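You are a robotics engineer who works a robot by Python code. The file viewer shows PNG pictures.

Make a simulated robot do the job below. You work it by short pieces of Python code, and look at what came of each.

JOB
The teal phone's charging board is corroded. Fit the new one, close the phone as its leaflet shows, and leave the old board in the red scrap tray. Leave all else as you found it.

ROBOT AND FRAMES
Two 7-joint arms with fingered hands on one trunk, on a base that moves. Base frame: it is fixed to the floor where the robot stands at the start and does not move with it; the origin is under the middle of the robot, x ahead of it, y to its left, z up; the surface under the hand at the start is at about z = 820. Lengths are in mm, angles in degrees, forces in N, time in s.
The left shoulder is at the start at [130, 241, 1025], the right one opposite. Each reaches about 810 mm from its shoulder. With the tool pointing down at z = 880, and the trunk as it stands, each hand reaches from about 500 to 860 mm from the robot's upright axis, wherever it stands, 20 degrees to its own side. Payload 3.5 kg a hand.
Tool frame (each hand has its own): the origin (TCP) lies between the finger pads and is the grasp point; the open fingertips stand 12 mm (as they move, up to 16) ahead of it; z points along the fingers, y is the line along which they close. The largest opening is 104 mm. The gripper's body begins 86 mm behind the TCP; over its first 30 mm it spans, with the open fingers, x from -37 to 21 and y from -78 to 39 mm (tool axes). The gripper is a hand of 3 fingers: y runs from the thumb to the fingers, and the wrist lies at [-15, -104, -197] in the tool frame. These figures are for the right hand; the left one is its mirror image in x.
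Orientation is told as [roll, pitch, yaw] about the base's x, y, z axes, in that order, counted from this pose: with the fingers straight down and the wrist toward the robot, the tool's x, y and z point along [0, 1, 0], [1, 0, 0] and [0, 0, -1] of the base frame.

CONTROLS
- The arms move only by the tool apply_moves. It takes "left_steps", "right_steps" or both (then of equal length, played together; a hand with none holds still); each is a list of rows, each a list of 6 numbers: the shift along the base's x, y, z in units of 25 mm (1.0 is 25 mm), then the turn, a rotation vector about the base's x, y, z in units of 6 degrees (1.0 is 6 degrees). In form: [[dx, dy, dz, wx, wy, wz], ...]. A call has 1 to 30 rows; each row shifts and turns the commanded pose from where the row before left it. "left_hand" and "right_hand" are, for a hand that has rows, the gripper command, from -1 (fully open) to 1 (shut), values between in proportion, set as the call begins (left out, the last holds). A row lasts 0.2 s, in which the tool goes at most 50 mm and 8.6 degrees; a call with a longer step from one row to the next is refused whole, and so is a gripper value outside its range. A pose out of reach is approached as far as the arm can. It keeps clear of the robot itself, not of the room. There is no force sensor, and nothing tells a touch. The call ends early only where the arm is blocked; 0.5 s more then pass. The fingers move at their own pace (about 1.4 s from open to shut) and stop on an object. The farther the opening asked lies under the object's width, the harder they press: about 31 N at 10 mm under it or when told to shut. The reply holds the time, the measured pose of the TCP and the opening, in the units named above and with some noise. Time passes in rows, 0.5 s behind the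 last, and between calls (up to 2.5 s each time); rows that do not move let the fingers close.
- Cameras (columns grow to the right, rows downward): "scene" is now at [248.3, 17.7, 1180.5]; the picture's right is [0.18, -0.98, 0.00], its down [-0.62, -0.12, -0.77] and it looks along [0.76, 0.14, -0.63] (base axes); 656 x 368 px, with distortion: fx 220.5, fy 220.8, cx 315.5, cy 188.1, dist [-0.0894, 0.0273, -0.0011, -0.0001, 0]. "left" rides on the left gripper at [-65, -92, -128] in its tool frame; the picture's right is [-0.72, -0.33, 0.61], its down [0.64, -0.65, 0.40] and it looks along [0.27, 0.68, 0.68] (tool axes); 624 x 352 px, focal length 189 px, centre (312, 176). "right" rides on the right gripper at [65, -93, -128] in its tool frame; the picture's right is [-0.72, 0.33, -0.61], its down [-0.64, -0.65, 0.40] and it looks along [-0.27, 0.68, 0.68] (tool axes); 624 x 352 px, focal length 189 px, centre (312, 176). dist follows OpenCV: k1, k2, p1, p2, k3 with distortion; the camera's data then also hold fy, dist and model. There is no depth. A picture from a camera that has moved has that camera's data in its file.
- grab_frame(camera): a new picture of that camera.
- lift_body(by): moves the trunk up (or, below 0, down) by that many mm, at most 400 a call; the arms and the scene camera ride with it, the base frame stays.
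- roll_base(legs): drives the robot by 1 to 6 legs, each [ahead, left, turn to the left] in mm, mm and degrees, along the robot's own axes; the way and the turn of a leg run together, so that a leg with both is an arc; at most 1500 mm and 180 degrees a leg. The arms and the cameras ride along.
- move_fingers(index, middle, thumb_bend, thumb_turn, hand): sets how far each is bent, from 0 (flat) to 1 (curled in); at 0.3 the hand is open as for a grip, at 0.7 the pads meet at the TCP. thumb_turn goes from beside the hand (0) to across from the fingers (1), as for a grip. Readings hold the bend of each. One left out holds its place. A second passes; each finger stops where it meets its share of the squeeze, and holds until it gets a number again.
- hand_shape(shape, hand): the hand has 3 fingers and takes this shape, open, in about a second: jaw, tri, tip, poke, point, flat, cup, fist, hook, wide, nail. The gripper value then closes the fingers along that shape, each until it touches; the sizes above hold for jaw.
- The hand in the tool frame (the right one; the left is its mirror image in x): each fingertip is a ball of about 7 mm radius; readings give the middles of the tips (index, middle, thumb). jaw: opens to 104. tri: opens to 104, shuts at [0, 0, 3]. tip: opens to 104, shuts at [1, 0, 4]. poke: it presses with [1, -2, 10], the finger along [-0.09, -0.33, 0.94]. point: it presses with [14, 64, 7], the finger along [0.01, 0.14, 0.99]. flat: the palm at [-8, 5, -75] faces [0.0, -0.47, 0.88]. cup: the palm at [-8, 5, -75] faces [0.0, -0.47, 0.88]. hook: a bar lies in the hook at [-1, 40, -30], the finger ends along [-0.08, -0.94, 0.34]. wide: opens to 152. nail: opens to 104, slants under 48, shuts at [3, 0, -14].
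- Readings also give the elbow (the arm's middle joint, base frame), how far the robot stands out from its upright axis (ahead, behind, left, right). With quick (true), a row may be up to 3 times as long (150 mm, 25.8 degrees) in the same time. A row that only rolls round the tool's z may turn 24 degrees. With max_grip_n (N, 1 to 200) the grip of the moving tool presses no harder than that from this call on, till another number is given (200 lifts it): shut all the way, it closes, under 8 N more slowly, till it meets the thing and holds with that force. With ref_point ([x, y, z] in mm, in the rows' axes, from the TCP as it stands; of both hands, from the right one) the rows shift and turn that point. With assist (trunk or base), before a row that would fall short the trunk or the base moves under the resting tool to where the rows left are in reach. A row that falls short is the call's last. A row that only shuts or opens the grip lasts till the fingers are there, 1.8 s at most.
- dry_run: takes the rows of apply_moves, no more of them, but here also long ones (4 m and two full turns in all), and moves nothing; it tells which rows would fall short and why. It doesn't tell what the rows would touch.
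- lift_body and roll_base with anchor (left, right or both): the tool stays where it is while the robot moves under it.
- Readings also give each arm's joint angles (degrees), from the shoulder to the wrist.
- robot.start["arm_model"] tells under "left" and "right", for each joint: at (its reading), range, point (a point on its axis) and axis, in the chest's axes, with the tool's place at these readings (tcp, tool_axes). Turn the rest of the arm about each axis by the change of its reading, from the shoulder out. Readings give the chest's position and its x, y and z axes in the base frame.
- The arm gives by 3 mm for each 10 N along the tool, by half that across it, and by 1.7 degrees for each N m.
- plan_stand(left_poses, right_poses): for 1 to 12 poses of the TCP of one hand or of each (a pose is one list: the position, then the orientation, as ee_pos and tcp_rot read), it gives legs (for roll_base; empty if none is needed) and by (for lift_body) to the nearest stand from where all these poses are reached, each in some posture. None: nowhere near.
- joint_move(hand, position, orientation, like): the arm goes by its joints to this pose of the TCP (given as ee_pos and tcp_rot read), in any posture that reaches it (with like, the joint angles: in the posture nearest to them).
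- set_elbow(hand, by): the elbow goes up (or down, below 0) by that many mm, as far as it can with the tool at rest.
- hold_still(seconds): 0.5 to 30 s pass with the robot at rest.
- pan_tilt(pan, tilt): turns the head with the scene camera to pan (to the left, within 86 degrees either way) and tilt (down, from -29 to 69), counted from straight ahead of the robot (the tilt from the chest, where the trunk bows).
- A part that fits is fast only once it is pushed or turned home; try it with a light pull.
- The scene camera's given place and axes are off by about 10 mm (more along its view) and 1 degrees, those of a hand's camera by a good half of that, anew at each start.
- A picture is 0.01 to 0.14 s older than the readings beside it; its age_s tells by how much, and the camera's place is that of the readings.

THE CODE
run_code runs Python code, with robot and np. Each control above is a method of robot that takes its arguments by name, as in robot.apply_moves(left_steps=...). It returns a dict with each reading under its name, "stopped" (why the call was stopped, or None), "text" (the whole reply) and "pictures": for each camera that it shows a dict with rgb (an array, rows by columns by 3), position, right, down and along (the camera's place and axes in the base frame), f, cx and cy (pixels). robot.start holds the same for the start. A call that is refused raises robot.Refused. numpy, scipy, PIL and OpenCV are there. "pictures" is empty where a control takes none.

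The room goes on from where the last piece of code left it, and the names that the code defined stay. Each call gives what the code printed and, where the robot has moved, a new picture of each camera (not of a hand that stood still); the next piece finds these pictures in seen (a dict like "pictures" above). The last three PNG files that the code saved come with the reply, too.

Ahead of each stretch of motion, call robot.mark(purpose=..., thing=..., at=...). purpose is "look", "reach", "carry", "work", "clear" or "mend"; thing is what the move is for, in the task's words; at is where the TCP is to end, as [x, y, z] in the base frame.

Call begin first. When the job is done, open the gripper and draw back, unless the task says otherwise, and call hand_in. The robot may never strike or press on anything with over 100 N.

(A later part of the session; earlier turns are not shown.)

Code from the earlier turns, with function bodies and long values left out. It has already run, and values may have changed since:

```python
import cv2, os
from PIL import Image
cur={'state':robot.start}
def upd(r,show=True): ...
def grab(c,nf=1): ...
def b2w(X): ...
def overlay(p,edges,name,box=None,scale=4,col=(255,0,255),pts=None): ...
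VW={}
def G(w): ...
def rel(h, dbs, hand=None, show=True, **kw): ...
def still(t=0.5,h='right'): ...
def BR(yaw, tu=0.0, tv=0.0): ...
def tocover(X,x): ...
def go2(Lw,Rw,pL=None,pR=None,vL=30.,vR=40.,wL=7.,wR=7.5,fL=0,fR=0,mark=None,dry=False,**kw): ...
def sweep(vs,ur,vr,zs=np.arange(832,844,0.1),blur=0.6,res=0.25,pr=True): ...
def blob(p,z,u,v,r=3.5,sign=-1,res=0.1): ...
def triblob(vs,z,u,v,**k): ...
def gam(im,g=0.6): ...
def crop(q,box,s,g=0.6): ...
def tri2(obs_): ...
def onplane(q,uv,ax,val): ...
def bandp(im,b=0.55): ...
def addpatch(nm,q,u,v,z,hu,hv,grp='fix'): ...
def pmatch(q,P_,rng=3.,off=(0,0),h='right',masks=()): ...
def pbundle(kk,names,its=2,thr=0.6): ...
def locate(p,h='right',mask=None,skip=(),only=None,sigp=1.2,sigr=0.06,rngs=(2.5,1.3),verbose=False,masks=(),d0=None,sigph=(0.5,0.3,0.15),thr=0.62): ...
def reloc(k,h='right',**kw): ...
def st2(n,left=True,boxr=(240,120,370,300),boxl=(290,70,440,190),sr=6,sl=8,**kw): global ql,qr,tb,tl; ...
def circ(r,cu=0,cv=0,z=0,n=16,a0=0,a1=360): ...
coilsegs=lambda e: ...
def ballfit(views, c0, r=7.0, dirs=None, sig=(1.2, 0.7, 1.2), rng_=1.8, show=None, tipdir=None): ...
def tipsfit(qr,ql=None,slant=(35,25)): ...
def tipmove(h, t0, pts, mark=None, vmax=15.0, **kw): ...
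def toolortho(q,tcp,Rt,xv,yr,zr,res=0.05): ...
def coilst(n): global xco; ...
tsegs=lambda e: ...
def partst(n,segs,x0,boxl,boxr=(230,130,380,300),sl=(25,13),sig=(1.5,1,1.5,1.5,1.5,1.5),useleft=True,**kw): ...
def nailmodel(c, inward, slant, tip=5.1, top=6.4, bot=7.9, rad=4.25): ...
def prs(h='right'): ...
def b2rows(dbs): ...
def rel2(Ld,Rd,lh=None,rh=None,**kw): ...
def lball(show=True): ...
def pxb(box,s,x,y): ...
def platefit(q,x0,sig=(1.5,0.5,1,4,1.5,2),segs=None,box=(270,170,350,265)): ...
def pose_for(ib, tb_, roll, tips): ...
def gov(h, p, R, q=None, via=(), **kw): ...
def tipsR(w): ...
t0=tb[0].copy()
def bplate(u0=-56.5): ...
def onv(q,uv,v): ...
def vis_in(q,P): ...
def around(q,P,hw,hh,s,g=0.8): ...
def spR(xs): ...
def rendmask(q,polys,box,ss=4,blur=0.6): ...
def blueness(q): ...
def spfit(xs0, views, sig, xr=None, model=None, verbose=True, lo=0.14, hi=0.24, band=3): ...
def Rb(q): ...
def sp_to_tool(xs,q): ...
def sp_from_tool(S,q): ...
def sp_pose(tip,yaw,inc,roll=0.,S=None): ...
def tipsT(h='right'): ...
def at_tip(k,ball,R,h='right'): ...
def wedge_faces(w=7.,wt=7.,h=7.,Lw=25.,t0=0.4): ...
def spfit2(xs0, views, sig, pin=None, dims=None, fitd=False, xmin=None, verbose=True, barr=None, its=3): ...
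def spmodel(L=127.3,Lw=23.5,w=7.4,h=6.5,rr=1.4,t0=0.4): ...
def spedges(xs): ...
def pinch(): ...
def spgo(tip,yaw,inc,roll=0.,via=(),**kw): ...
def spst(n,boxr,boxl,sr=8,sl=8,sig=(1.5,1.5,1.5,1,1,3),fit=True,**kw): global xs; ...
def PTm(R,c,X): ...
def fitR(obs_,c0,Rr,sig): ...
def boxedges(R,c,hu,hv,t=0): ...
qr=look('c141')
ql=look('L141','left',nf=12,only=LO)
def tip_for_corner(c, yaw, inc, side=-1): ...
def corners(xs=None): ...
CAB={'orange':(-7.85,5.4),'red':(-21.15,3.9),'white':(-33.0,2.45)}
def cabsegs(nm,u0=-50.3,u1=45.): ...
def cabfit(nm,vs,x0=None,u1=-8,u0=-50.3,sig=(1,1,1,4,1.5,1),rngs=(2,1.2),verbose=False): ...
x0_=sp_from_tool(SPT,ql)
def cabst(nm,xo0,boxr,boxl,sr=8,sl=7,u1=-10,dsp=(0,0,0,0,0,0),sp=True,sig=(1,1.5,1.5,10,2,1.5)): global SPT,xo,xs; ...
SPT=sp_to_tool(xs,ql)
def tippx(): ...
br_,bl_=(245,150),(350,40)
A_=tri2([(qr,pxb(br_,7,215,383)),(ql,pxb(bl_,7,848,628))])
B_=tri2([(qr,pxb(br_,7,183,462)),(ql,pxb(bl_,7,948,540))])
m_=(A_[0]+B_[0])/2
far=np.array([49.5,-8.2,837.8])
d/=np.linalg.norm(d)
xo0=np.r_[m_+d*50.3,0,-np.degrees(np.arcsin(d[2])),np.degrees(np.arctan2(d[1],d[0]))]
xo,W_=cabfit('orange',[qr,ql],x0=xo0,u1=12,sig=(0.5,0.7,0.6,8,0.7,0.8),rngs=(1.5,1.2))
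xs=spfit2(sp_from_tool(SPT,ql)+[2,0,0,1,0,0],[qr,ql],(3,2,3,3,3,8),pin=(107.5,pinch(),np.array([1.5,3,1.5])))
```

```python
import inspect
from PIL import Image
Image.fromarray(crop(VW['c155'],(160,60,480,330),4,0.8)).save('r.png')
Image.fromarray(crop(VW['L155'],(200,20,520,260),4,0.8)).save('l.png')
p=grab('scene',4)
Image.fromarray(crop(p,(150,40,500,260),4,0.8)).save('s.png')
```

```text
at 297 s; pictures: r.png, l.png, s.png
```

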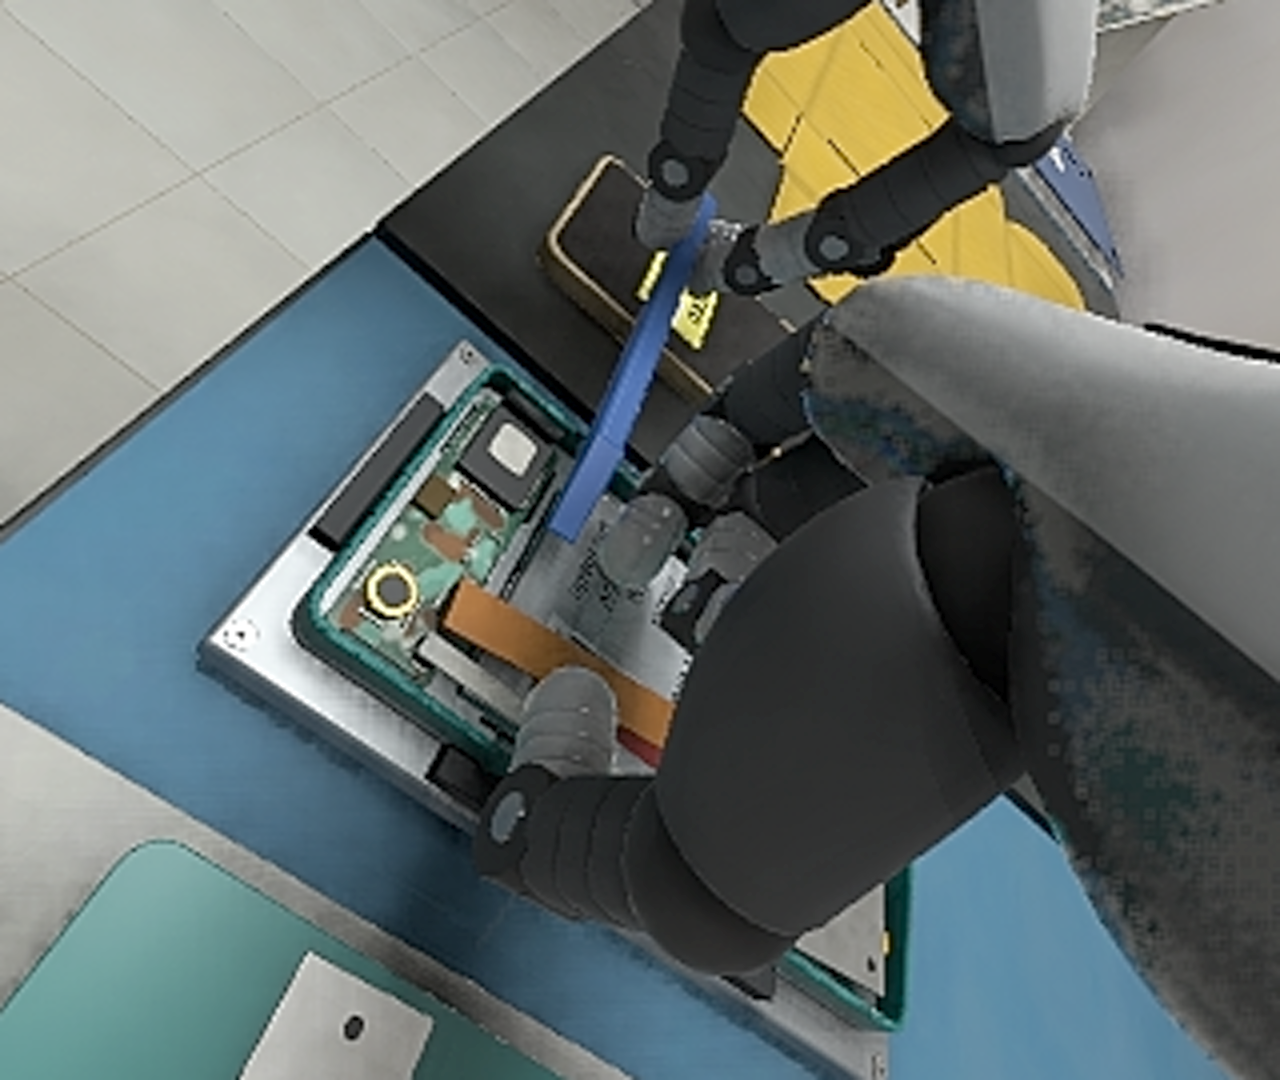

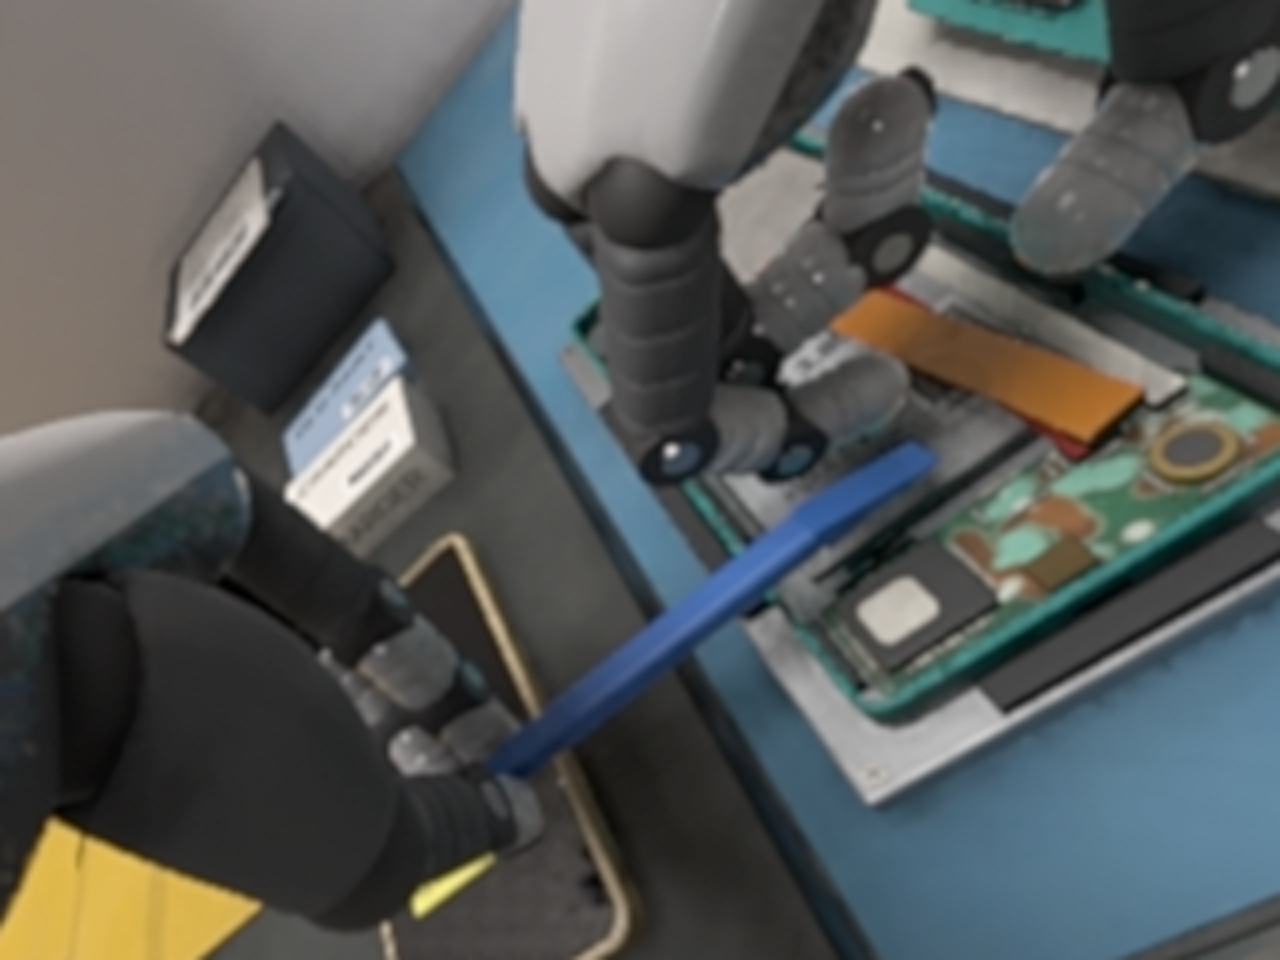

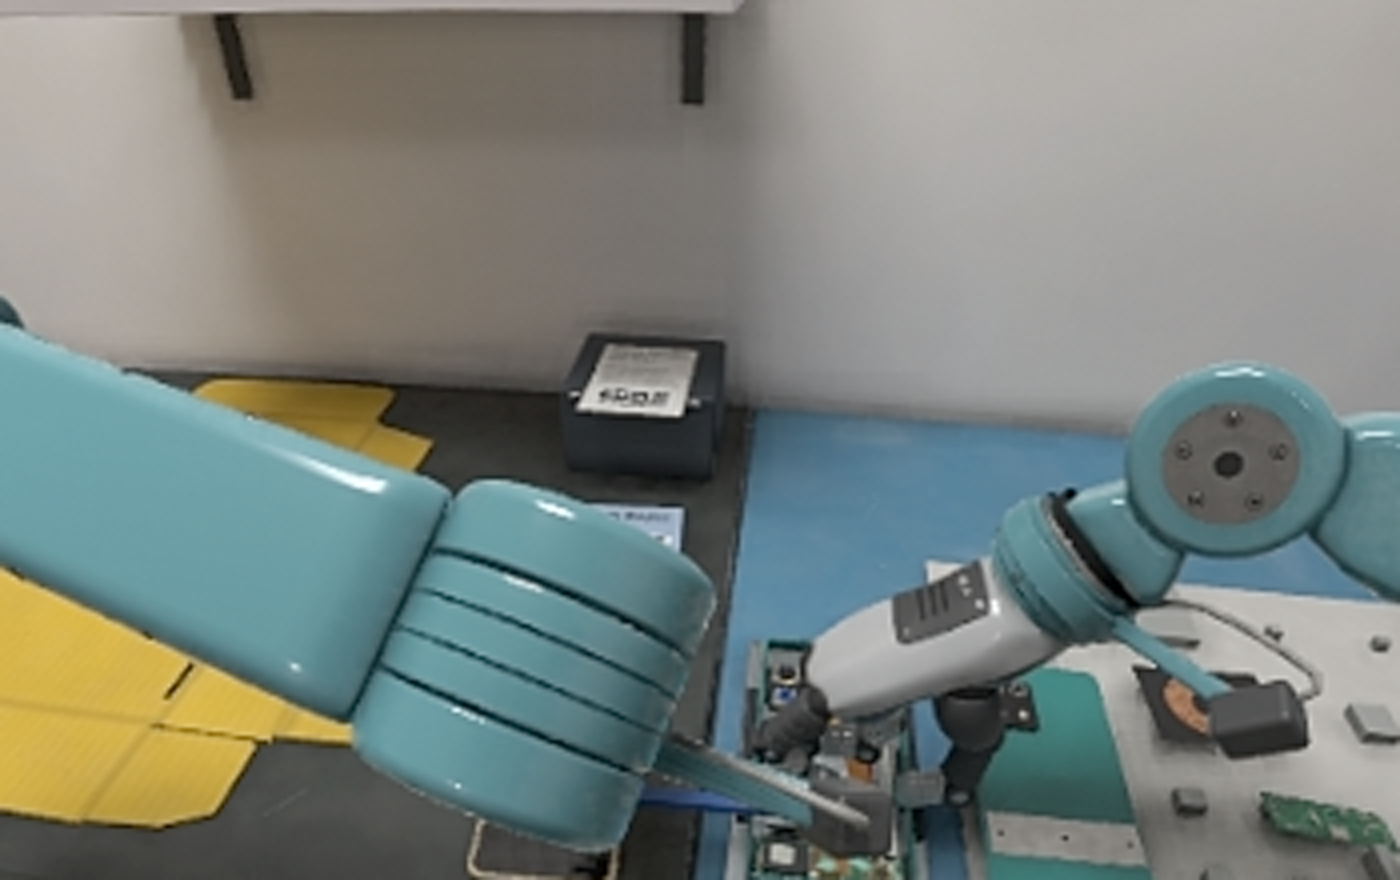

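```python
qr=VW['c155'];ql=VW['L155']
bR=(160,60,480,330);bL=(200,20,520,260)
A,_=tri2([(qr,pxb(bR,4,548,530)),(ql,pxb(bL,4,937,465))]);B,e=tri2([(qr,pxb(bR,4,571,541)),(ql,pxb(bL,4,921,443))])
print(A,_,B,e,pinch())
print(sp_from_tool(SPT,ql))
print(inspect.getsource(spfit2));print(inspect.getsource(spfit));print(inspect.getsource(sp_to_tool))
t0=(A+B)/2;d=pinch()-t0
x0_=np.array([*t0,np.degrees(np.arctan2(d[1],d[0])),np.degrees(np.arcsin(d[2]/np.linalg.norm(d))),0]);print(x0_,np.linalg.norm(d))
xs=spfit2(x0_,[qr,ql],(1,1,1,1.5,2,4),pin=(107.5,pinch(),np.array([1.5,3,1.5])),xmin=[0,0])
Image.fromarray(gam(overlay(qr,spedges(xs),None,(270,90,370,220),8),0.8)).save('r.png');Image.fromarray(gam(overlay(ql,spedges(xs),None,(300,110,460,230),7),0.8)).save('l.png')
```

```text
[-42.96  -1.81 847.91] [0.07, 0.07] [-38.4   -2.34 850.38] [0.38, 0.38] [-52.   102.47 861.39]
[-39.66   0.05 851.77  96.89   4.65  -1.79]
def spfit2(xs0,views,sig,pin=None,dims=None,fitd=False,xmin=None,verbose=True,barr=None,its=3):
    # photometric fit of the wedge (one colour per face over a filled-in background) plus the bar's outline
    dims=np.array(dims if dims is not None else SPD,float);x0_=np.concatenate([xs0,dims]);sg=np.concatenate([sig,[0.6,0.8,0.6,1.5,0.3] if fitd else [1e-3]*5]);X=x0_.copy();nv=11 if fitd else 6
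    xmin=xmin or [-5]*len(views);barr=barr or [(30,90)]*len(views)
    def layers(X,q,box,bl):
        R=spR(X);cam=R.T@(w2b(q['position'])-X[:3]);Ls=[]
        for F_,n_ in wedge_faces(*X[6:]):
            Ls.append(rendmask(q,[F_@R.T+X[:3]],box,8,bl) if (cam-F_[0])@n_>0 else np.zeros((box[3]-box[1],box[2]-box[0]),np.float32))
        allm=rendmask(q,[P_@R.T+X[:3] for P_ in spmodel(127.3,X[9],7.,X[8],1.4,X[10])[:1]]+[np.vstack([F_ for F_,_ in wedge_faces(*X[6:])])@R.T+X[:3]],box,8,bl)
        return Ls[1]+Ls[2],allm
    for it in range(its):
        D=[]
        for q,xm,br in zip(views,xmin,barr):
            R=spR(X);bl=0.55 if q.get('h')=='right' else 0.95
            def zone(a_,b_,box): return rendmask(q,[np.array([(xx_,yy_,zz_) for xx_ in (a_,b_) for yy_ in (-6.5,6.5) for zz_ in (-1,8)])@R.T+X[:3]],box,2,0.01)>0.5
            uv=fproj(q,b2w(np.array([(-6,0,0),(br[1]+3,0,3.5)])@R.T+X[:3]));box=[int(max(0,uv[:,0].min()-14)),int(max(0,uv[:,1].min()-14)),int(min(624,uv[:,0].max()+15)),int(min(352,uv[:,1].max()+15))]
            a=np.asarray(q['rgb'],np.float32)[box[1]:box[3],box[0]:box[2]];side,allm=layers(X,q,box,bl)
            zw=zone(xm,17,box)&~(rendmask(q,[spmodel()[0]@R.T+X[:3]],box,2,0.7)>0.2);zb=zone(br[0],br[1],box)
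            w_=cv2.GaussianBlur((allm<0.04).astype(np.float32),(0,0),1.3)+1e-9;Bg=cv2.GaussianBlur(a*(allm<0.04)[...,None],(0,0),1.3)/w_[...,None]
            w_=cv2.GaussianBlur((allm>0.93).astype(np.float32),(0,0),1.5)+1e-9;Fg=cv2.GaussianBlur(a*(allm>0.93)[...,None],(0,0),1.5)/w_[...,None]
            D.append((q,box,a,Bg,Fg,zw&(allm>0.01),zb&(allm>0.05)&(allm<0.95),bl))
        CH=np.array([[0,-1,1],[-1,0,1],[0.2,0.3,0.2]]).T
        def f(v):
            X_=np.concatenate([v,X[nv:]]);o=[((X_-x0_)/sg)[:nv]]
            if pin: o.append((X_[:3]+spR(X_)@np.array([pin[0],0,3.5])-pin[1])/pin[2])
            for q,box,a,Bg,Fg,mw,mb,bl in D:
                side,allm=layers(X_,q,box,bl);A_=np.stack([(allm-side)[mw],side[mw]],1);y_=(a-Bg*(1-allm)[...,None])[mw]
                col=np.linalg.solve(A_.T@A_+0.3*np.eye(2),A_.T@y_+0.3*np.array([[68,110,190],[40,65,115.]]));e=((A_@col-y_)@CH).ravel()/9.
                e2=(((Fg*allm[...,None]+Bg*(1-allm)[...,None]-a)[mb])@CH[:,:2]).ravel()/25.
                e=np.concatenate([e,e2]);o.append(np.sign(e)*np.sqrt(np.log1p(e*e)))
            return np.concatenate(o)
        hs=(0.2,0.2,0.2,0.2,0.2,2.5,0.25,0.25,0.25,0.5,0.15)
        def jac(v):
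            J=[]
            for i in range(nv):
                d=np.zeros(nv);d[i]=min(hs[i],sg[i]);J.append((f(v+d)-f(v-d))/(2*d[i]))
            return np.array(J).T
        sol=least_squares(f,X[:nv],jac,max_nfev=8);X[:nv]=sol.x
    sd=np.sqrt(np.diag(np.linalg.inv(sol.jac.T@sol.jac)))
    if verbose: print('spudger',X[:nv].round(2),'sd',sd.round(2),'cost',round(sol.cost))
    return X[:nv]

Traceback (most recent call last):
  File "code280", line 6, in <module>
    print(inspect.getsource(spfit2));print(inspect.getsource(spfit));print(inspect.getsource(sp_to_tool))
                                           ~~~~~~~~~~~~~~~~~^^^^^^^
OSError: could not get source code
at 297 s; pictures: none, as the robot has not moved
```

```python
t0=(A+B)/2;d=pinch()-t0
x0_=np.array([*t0,np.degrees(np.arctan2(d[1],d[0])),np.degrees(np.arcsin((d[2]-3.5)/np.linalg.norm(d))),0]);print(x0_,np.linalg.norm(d))
for r0 in (0,-20,20):
    x0_[5]=r0
    xs=spfit2(x0_,[qr,ql],(1,1,1,1.5,2,10),pin=(107.5,pinch(),np.array([1.5,3,1.5])),xmin=[-3,-3]);print(corners())
x0_[5]=0;xs=spfit2(x0_,[qr,ql],(1,1,1,1.5,2,10),pin=(107.5,pinch(),np.array([1.5,3,1.5])),xmin=[-3,-3])
a=gam(overlay(qr,spedges(xs),None,(280,130,340,210),10),0.8);b=crop(qr,(280,130,340,210),10,0.8);Image.fromarray(np.hstack([a,b])).save('r.png')
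a=gam(overlay(ql,spedges(xs),None,(360,115,450,185),10),0.8);b=crop(ql,(360,115,450,185),10,0.8);Image.fromarray(np.vstack([a,b])).save('l.png')
```

```text
[-40.68  -2.07 849.15  96.18   4.74   0.  ] 105.86741112917743
spudger [-40.69  -2.06 849.79  95.73   5.28  -2.82] sd [0.05 0.04 0.07 0.12 0.2  0.61] cost 246
[[-37.21  -1.73 849.96]
 [-44.17  -2.4  849.61]]
spudger [-40.69  -2.06 849.78  95.73   5.22  -2.91] sd [0.05 0.04 0.07 0.12 0.2  0.6 ] cost 244
[[-37.21  -1.73 849.96]
 [-44.17  -2.39 849.6 ]]
spudger [-40.7   -2.06 849.79  95.67   5.24  -2.65] sd [0.05 0.04 0.07 0.11 0.2  0.61] cost 247
[[-37.22  -1.73 849.95]
 [-44.18  -2.39 849.63]]
spudger [-40.69  -2.06 849.79  95.73   5.28  -2.82] sd [0.05 0.04 0.07 0.12 0.2  0.61] cost 246
at 297 s; pictures: r.png, l.png
```

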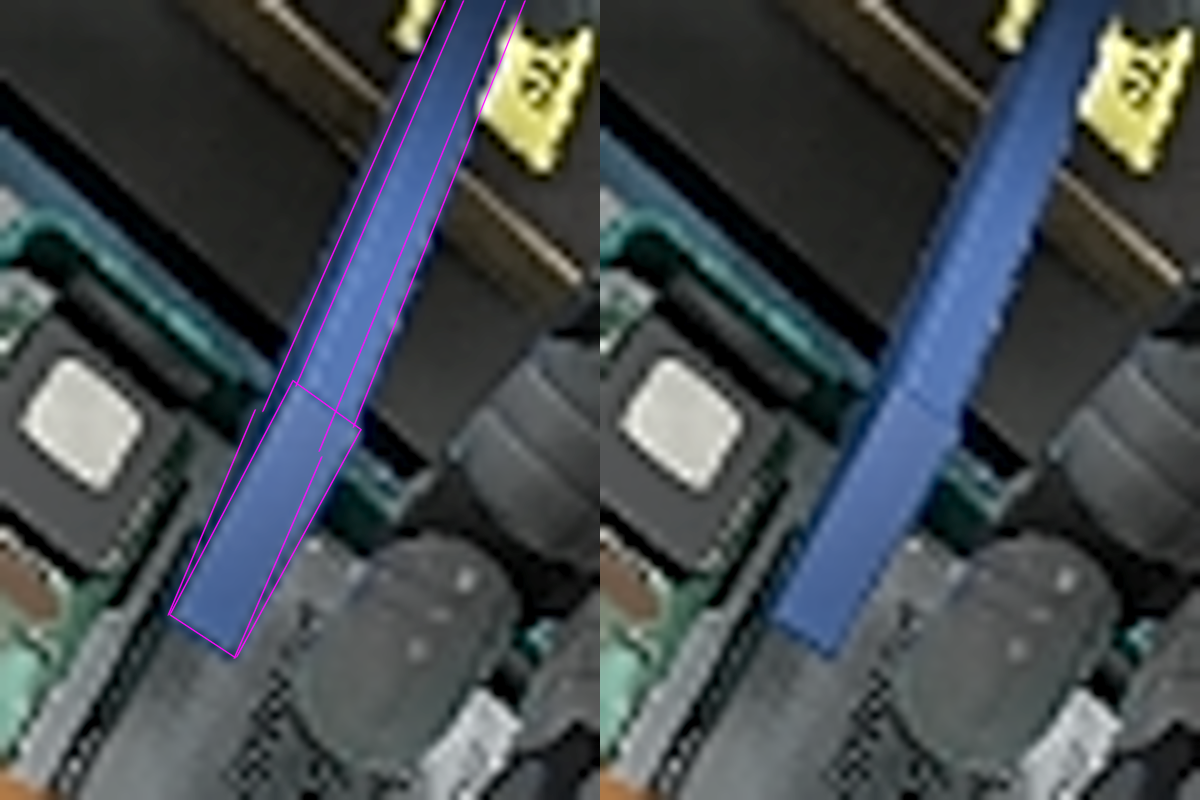

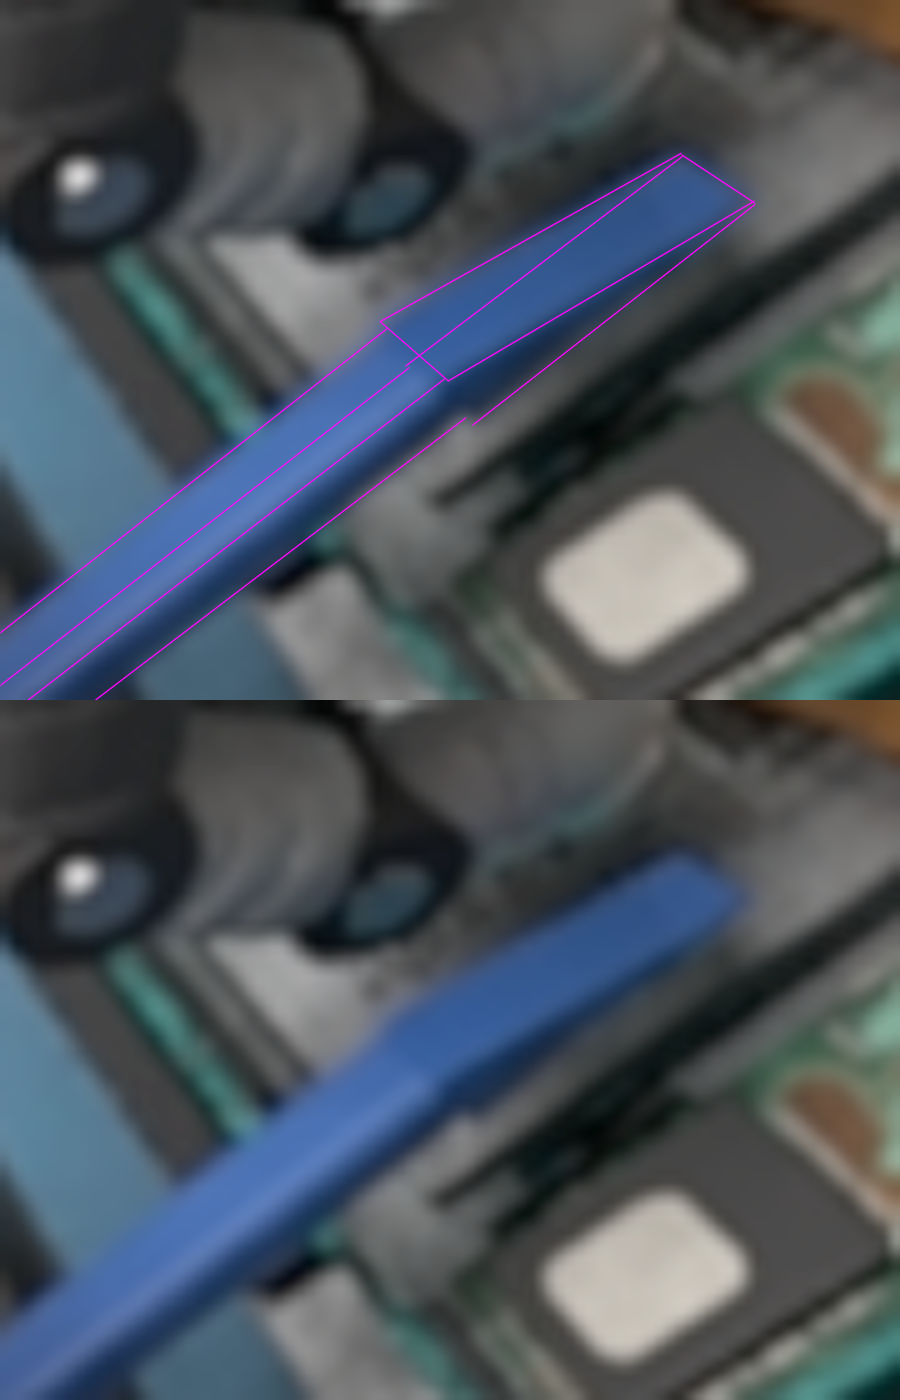

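```python
SPT=sp_to_tool(xs,ql) if len(inspect.signature(sp_to_tool).parameters)==2 else None
print(SPT[0], sp_from_tool(SPT,ql))
pL=(ql['tcp'],ql['Rt']);pR=(qr['tcp'],qr['Rt'])
r=go2([sp_pose((-39.5,-7,842),96,5.5),sp_pose((-39,-13,838.9),96,5.5)],[(b2w(np.array([-21,-19,857.])),BR(93)),(b2w(np.array([-10,-19,866.])),BR(98))],pL=pL,pR=pR,vL=6,vR=12,mark=('reach','orange cable','right'))
upd(robot.hand_shape(shape='jaw',hand='right'),False);prs('right')
st2(156,boxr=(200,90,420,300),boxl=(340,80,500,200),sr=5,sl=7)
```

```text
[-106.45   -3.45    7.58] [-40.69  -2.06 849.79  95.73   5.28  -2.82]
t 297.8 stopped None
  left [576.4, 239.9, 853.1] [4.8, -0.6, 25.7] w 0.9 jaw q [118.8, 22.6, -95.5, 123.9, 63.4, -99.7, 106.5]
  right [648.1, 147.7, 865.8] [-0.2, -0.3, 117.5] w 23.0 nail q [110.9, 29.6, -87.7, 88.8, 118.2, -66.3, -45.7]
t 298.7 [ -9.08 -20.24 866.2 ] [-0.3, -0.1, 117.3] w 95.7 [[4.8, 54.5, 4.1], [-11.1, 55.7, 4.0], [0.8, -57.8, 2.2]] [0.33, 0.33, 0.34, 0.97]
   lines 175 patches ['scrNL', 'scrNR', 'tph_nr', 'bLi', 'bmod', 'binp'] ph [-0.08  0.02 -0.06] sd [0.15 0.14 0.11]
look c156 tcp(b) [-10.39 -18.66 866.62] rpy [-0.24 -0.08 97.99] | cam [-10.03 -18.59 866.42] | read [ -9.08 -20.24 866.2 ] d [-0.28 -0.17  0.21 -0.01  0.    0.02]
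R tips [[-22.7, 34.7, 862.6], [-3.1, -76.0, 864.3]] w 95.7 [0.33, 0.33, 0.34, 0.97]
   lines 130 patches ['scrNL', 'scrNR', 'pcb', 'bLi', 'bmod', 'binp'] ph [ 0.05 -0.4  -0.  ] sd [0.14 0.19 0.13]
look L156 tcp(b) [-47.01  91.12 855.4 ] rpy [ 4.79 -0.56  6.31] | cam [-47.64  89.2  854.55] | read [-46.43  90.57 853.3 ] d [-0.04  2.    0.83 -0.   -0.02  0.02]
L tip [-42.2  86.1 851.3] [-5.8, 4.2, 3.7]
at 299 s; pictures: scene, right, left, r.png, l.png
```

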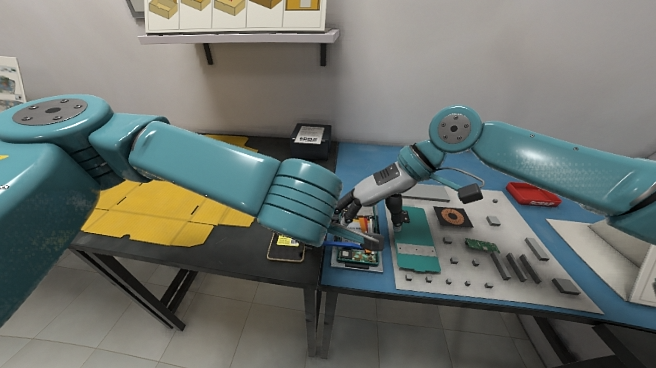

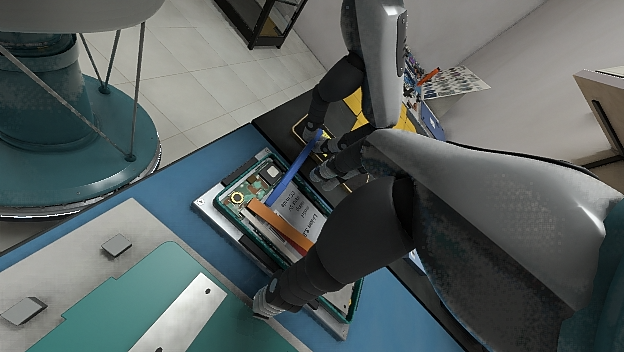

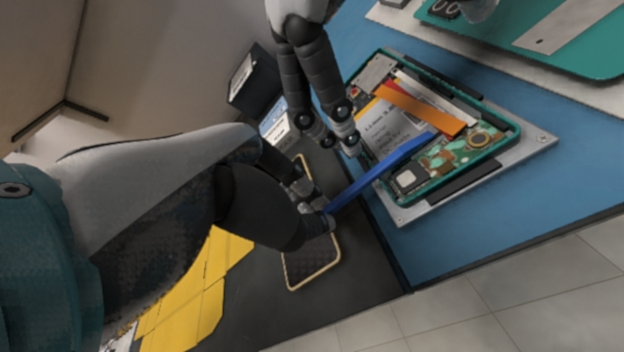

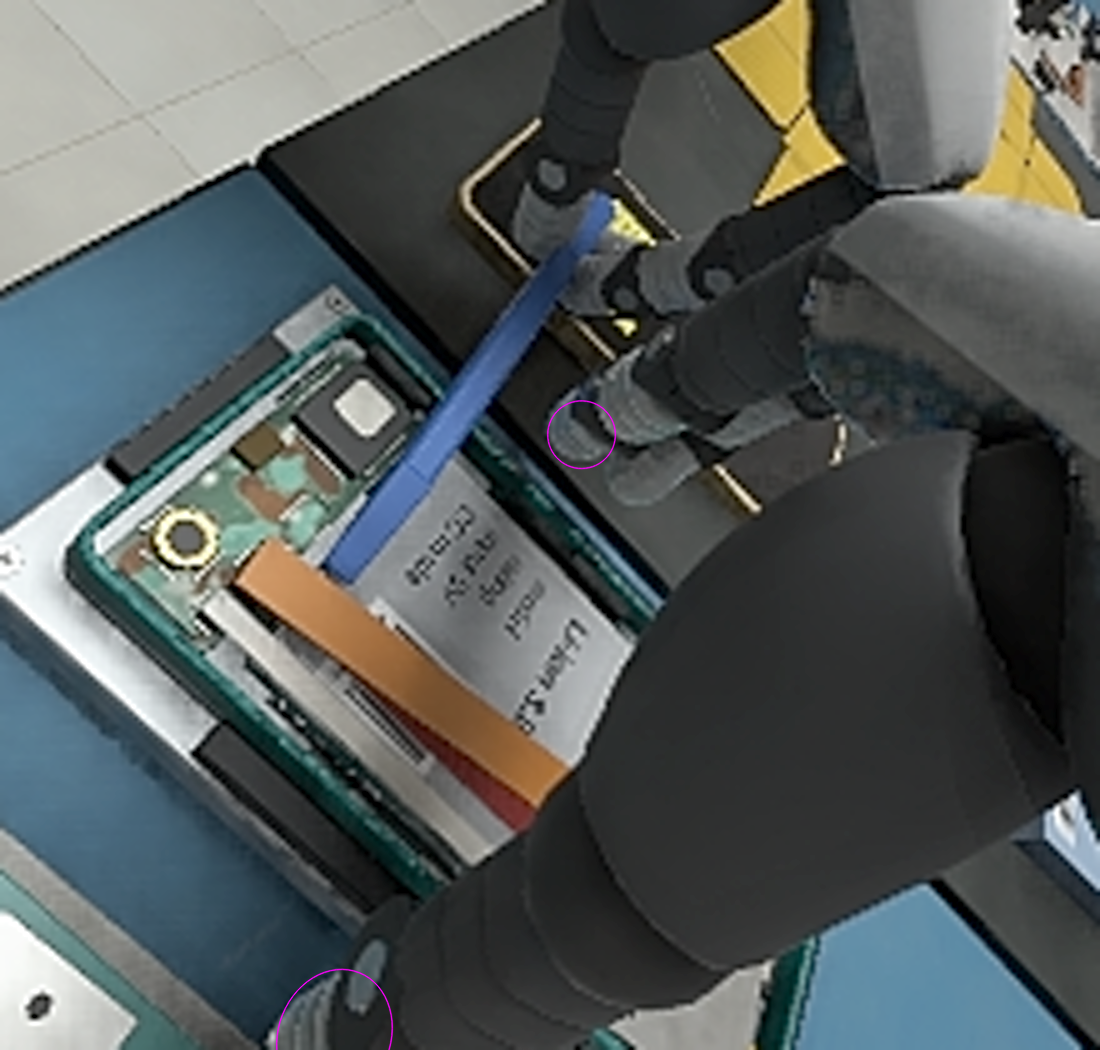

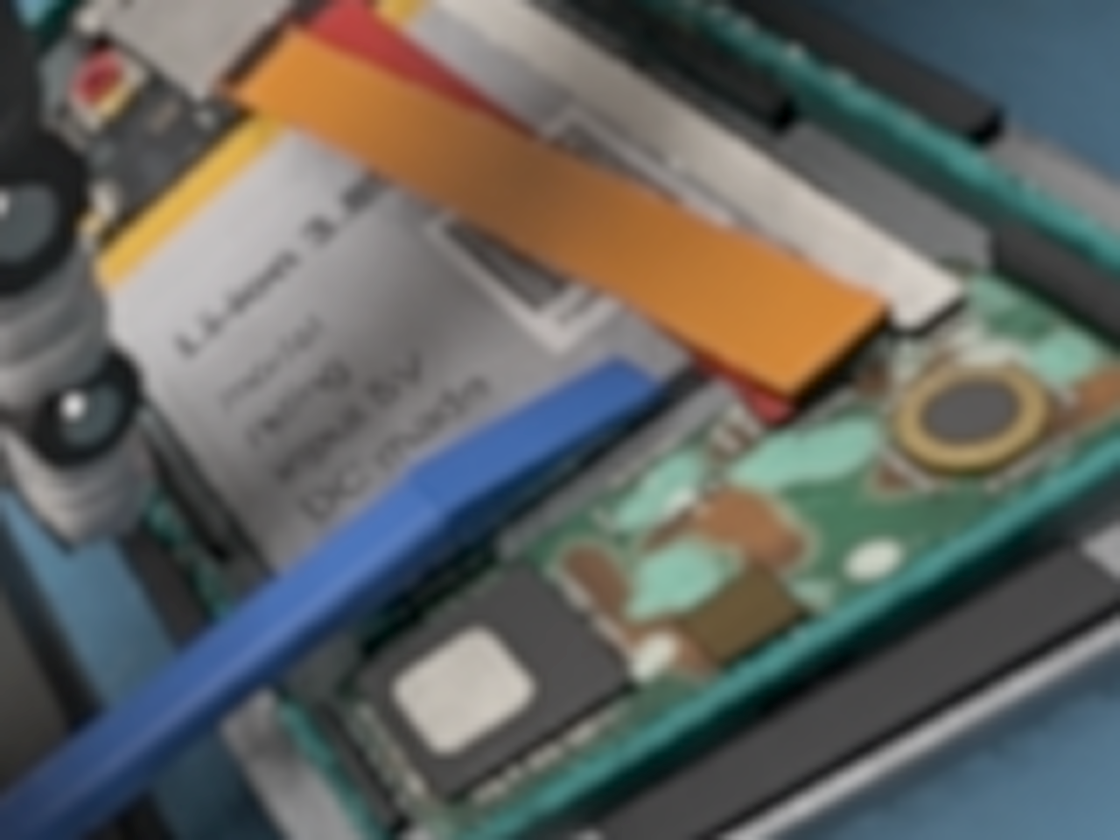

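```python
def spf(dsp=(0,0,0,0,0,0),xmin=(-3,-3),sig=(2,2,2,2,2,6),keep=True,views=None):
    global xs,SPT
    x0_=sp_from_tool(SPT,ql)+np.array(dsp);print('pred   ',x0_.round(2))
    xs=spfit2(x0_,views or [qr,ql],sig,pin=(107.5,pinch(),np.array([1.5,3,1.5])),xmin=list(xmin));print(corners().tolist())
    if keep: SPT=sp_to_tool(xs,ql)
def ov(E_,P,hr=(45,45),hl=(55,40),sr=12,sl=11):
    for q,h,s,nm in ((qr,hr,sr,'r.png'),(ql,hl,sl,'l.png')):
        _,box=around(q,P,h[0],h[1],1);print(nm,box,s);Image.fromarray(gam(overlay(q,E_,None,box,s),0.8)).save(nm)
spf()
xo,W_=cabfit('orange' if 'orange' in CAB else list(CAB)[0],[qr,ql],x0=xo,u1=20,sig=(1,1.5,1.5,10,2,1.5),rngs=(3,2,1.2));print(CAB)
ov(spedges(xs)+W_,(-35,-15,840))
```

```text
pred    [-38.69 -14.05 838.93  95.9    5.62  -0.01]
spudger [-38.19 -13.76 837.97  96.53   6.92   1.5 ] sd [0.04 0.04 0.06 0.1  0.17 0.53] cost 365
[[-34.71, -13.35, 837.88], [-41.66, -14.17, 838.06]]
orange [ -1.82 -18.13 840.78  -0.5    1.42   8.21] near [-51.59 -25.31 842.02] far [ 47.95 -10.95 839.54]
{'orange': (-7.85, 5.4), 'red': (-21.15, 3.9), 'white': (-33.0, 2.45)}
r.png (224, 161, 314, 251) 12
l.png (373, 87, 483, 167) 11
at 299 s; pictures: r.png, l.png
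```

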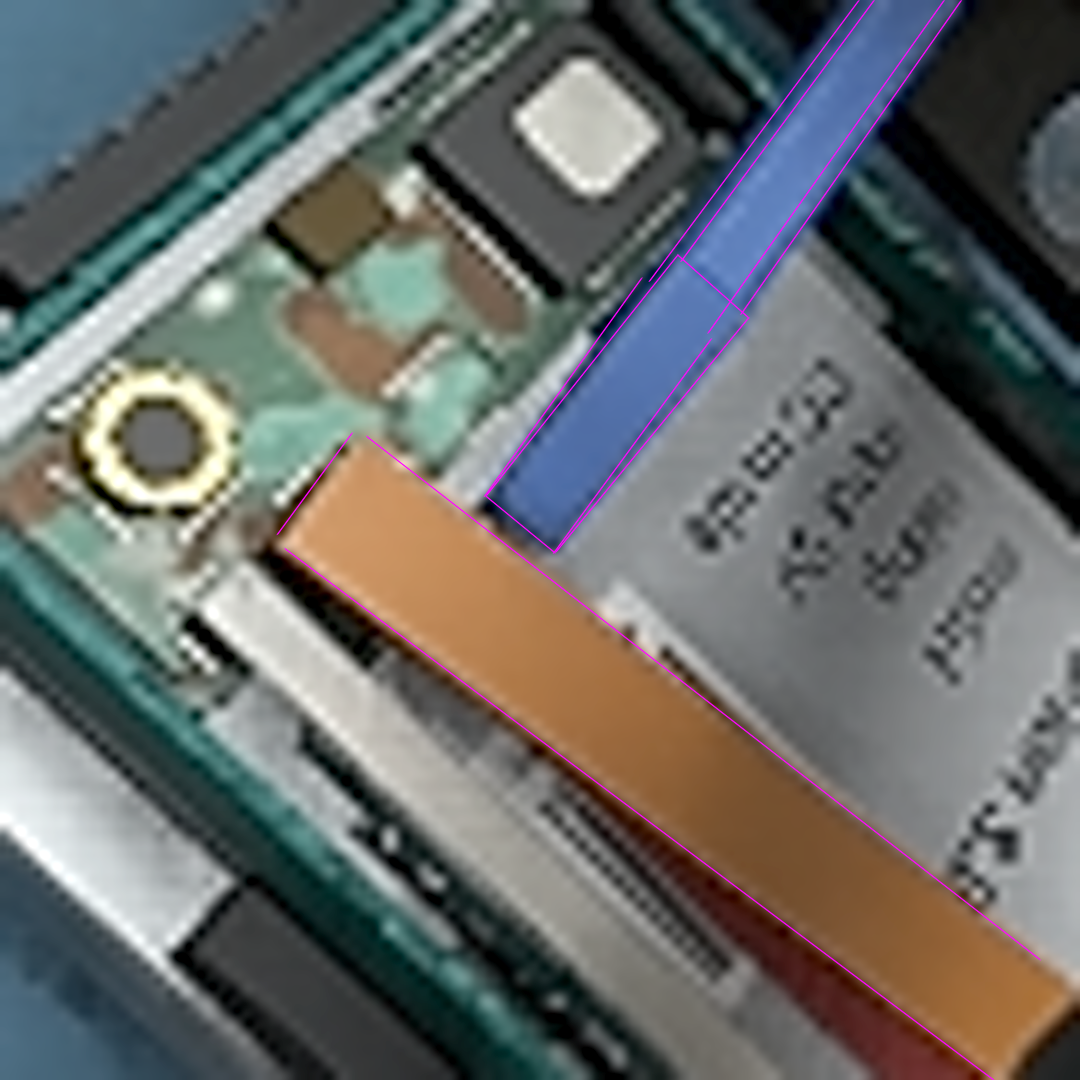

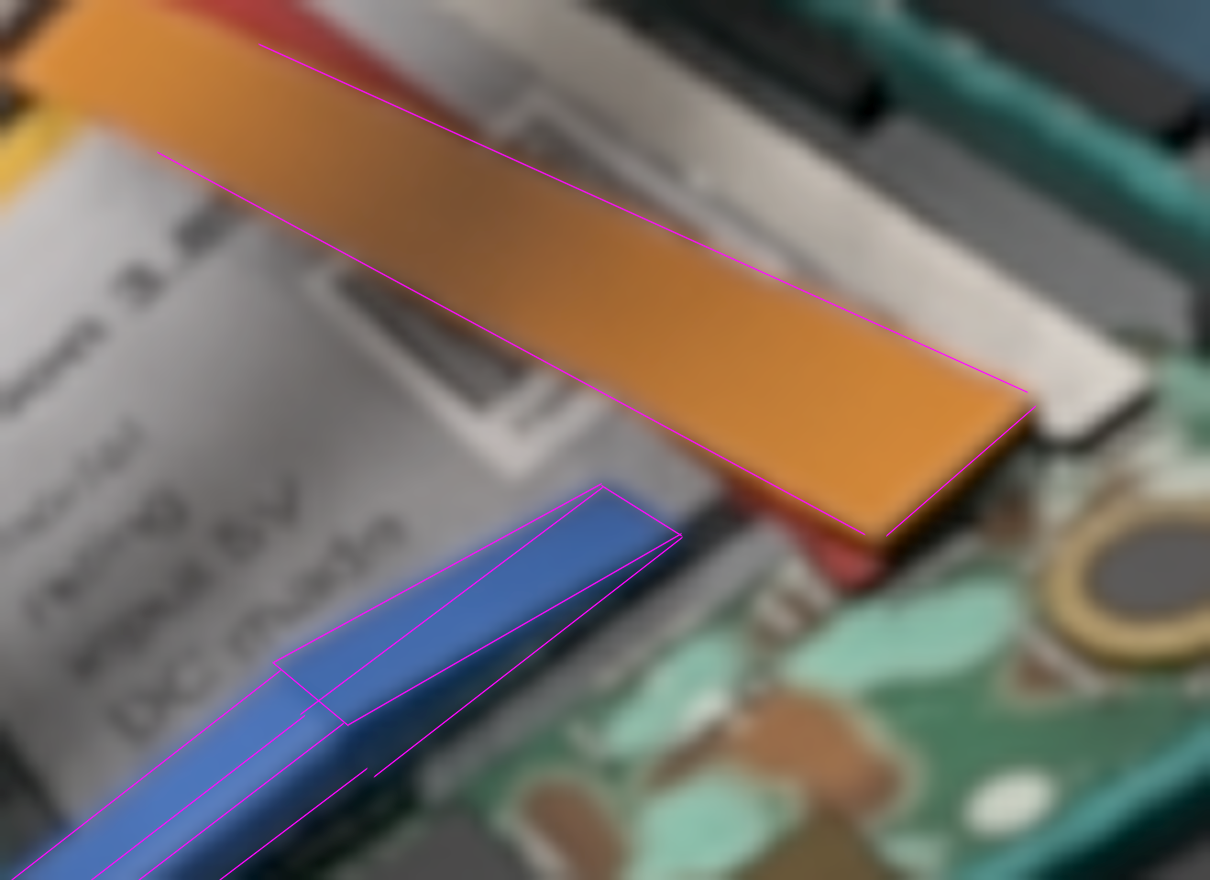

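```python
robot.mark(purpose='work',thing='orange cable',at=[float(v) for v in sp_pose((-37.6,-24.5,846.8),96.5,4)[0]])
pL=(ql['tcp'],ql['Rt']);pR=(qr['tcp'],qr['Rt'])
r=go2([sp_pose((-38.0,-16.5,838.8),96.5,6.5),sp_pose((-37.6,-24.0,839.0),96.5,6),sp_pose((-37.6,-24.5,846.8),96.5,4)],[(b2w(np.array([-10,-19.3,858.])),BR(98))],pL=pL,pR=pR,vL=3,vR=2,right_hand=G(22))
st2(157,boxr=(200,90,420,300),boxl=(340,80,500,200),sr=5,sl=7)
spf(xmin=(11,11))
x0_=np.array(xo)+[0,0,3.3,0,4,0]
xo,W_=cabfit('orange',[qr,ql],x0=x0_,u1=-15,sig=(1,2,2,12,3,2),rngs=(4,2,1.2))
ov(spedges(xs)+W_,(-30,-20,846),hr=(60,60),sr=9)
```

```text
t 300.7 stopped None
  left [581.7, 231.7, 856.6] [1.8, -2.0, 25.6] w 0.9 jaw q [118.2, 22.5, -94.8, 124.6, 61.5, -98.9, 108.5]
  right [649.6, 148.1, 858.2] [0.3, -0.1, 117.4] w 23.2 jaw q [110.0, 29.3, -87.8, 88.0, 117.9, -66.2, -46.3]
   lines 170 patches ['scrNL', 'scrNR', 'tph_nr'] ph [0.05 0.35 0.  ] sd [0.14 0.14 0.12]
look c157 tcp(b) [ -9.48 -19.58 858.56] rpy [ 0.23 -0.04 98.  ] | cam [ -8.67 -19.62 858.18] | read [ -7.6  -20.54 858.2 ] d [-0.7  -0.28  0.36  0.02  0.03  0.  ]
R tips [[-18.1, -4.5, 854.2], [-6.2, -38.3, 854.9]] w 23.2 [0.63, 0.61, 0.61, 1.0]
   lines 133 patches ['scrNL', 'scrNR'] ph [0.05 0.35 0.  ] sd [0.15 0.19 0.13]
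look L157 tcp(b) [-45.37  80.98 858.57] rpy [ 1.74 -1.79  6.42] | cam [-45.98  80.63 857.35] | read [-44.14  80.77 856.6 ] d [ 0.37  0.55  1.2   0.01 -0.02 -0.03]
L tip [-38.2  75.8 854.7] [-6.1, 6.4, 3.9]
pred    [-36.06 -24.63 846.7   96.7    3.87   0.28]
spudger [-33.2  -24.02 847.96  97.9    2.45  -0.18] sd [0.11 0.35 0.2  0.13 0.27 0.81] cost 108
[[-29.74, -23.54, 847.97], [-36.67, -24.5, 847.95]]
orange [ -2.87 -14.48 843.86 -26.76   2.23  10.75] near [-52.25 -23.86 845.81] far [ 46.51  -5.11 841.9 ]
r.png (217, 148, 337, 268) 9
l.png (365, 93, 475, 173) 11
at 301 s; pictures: scene, right, left, r.png, l.png
```

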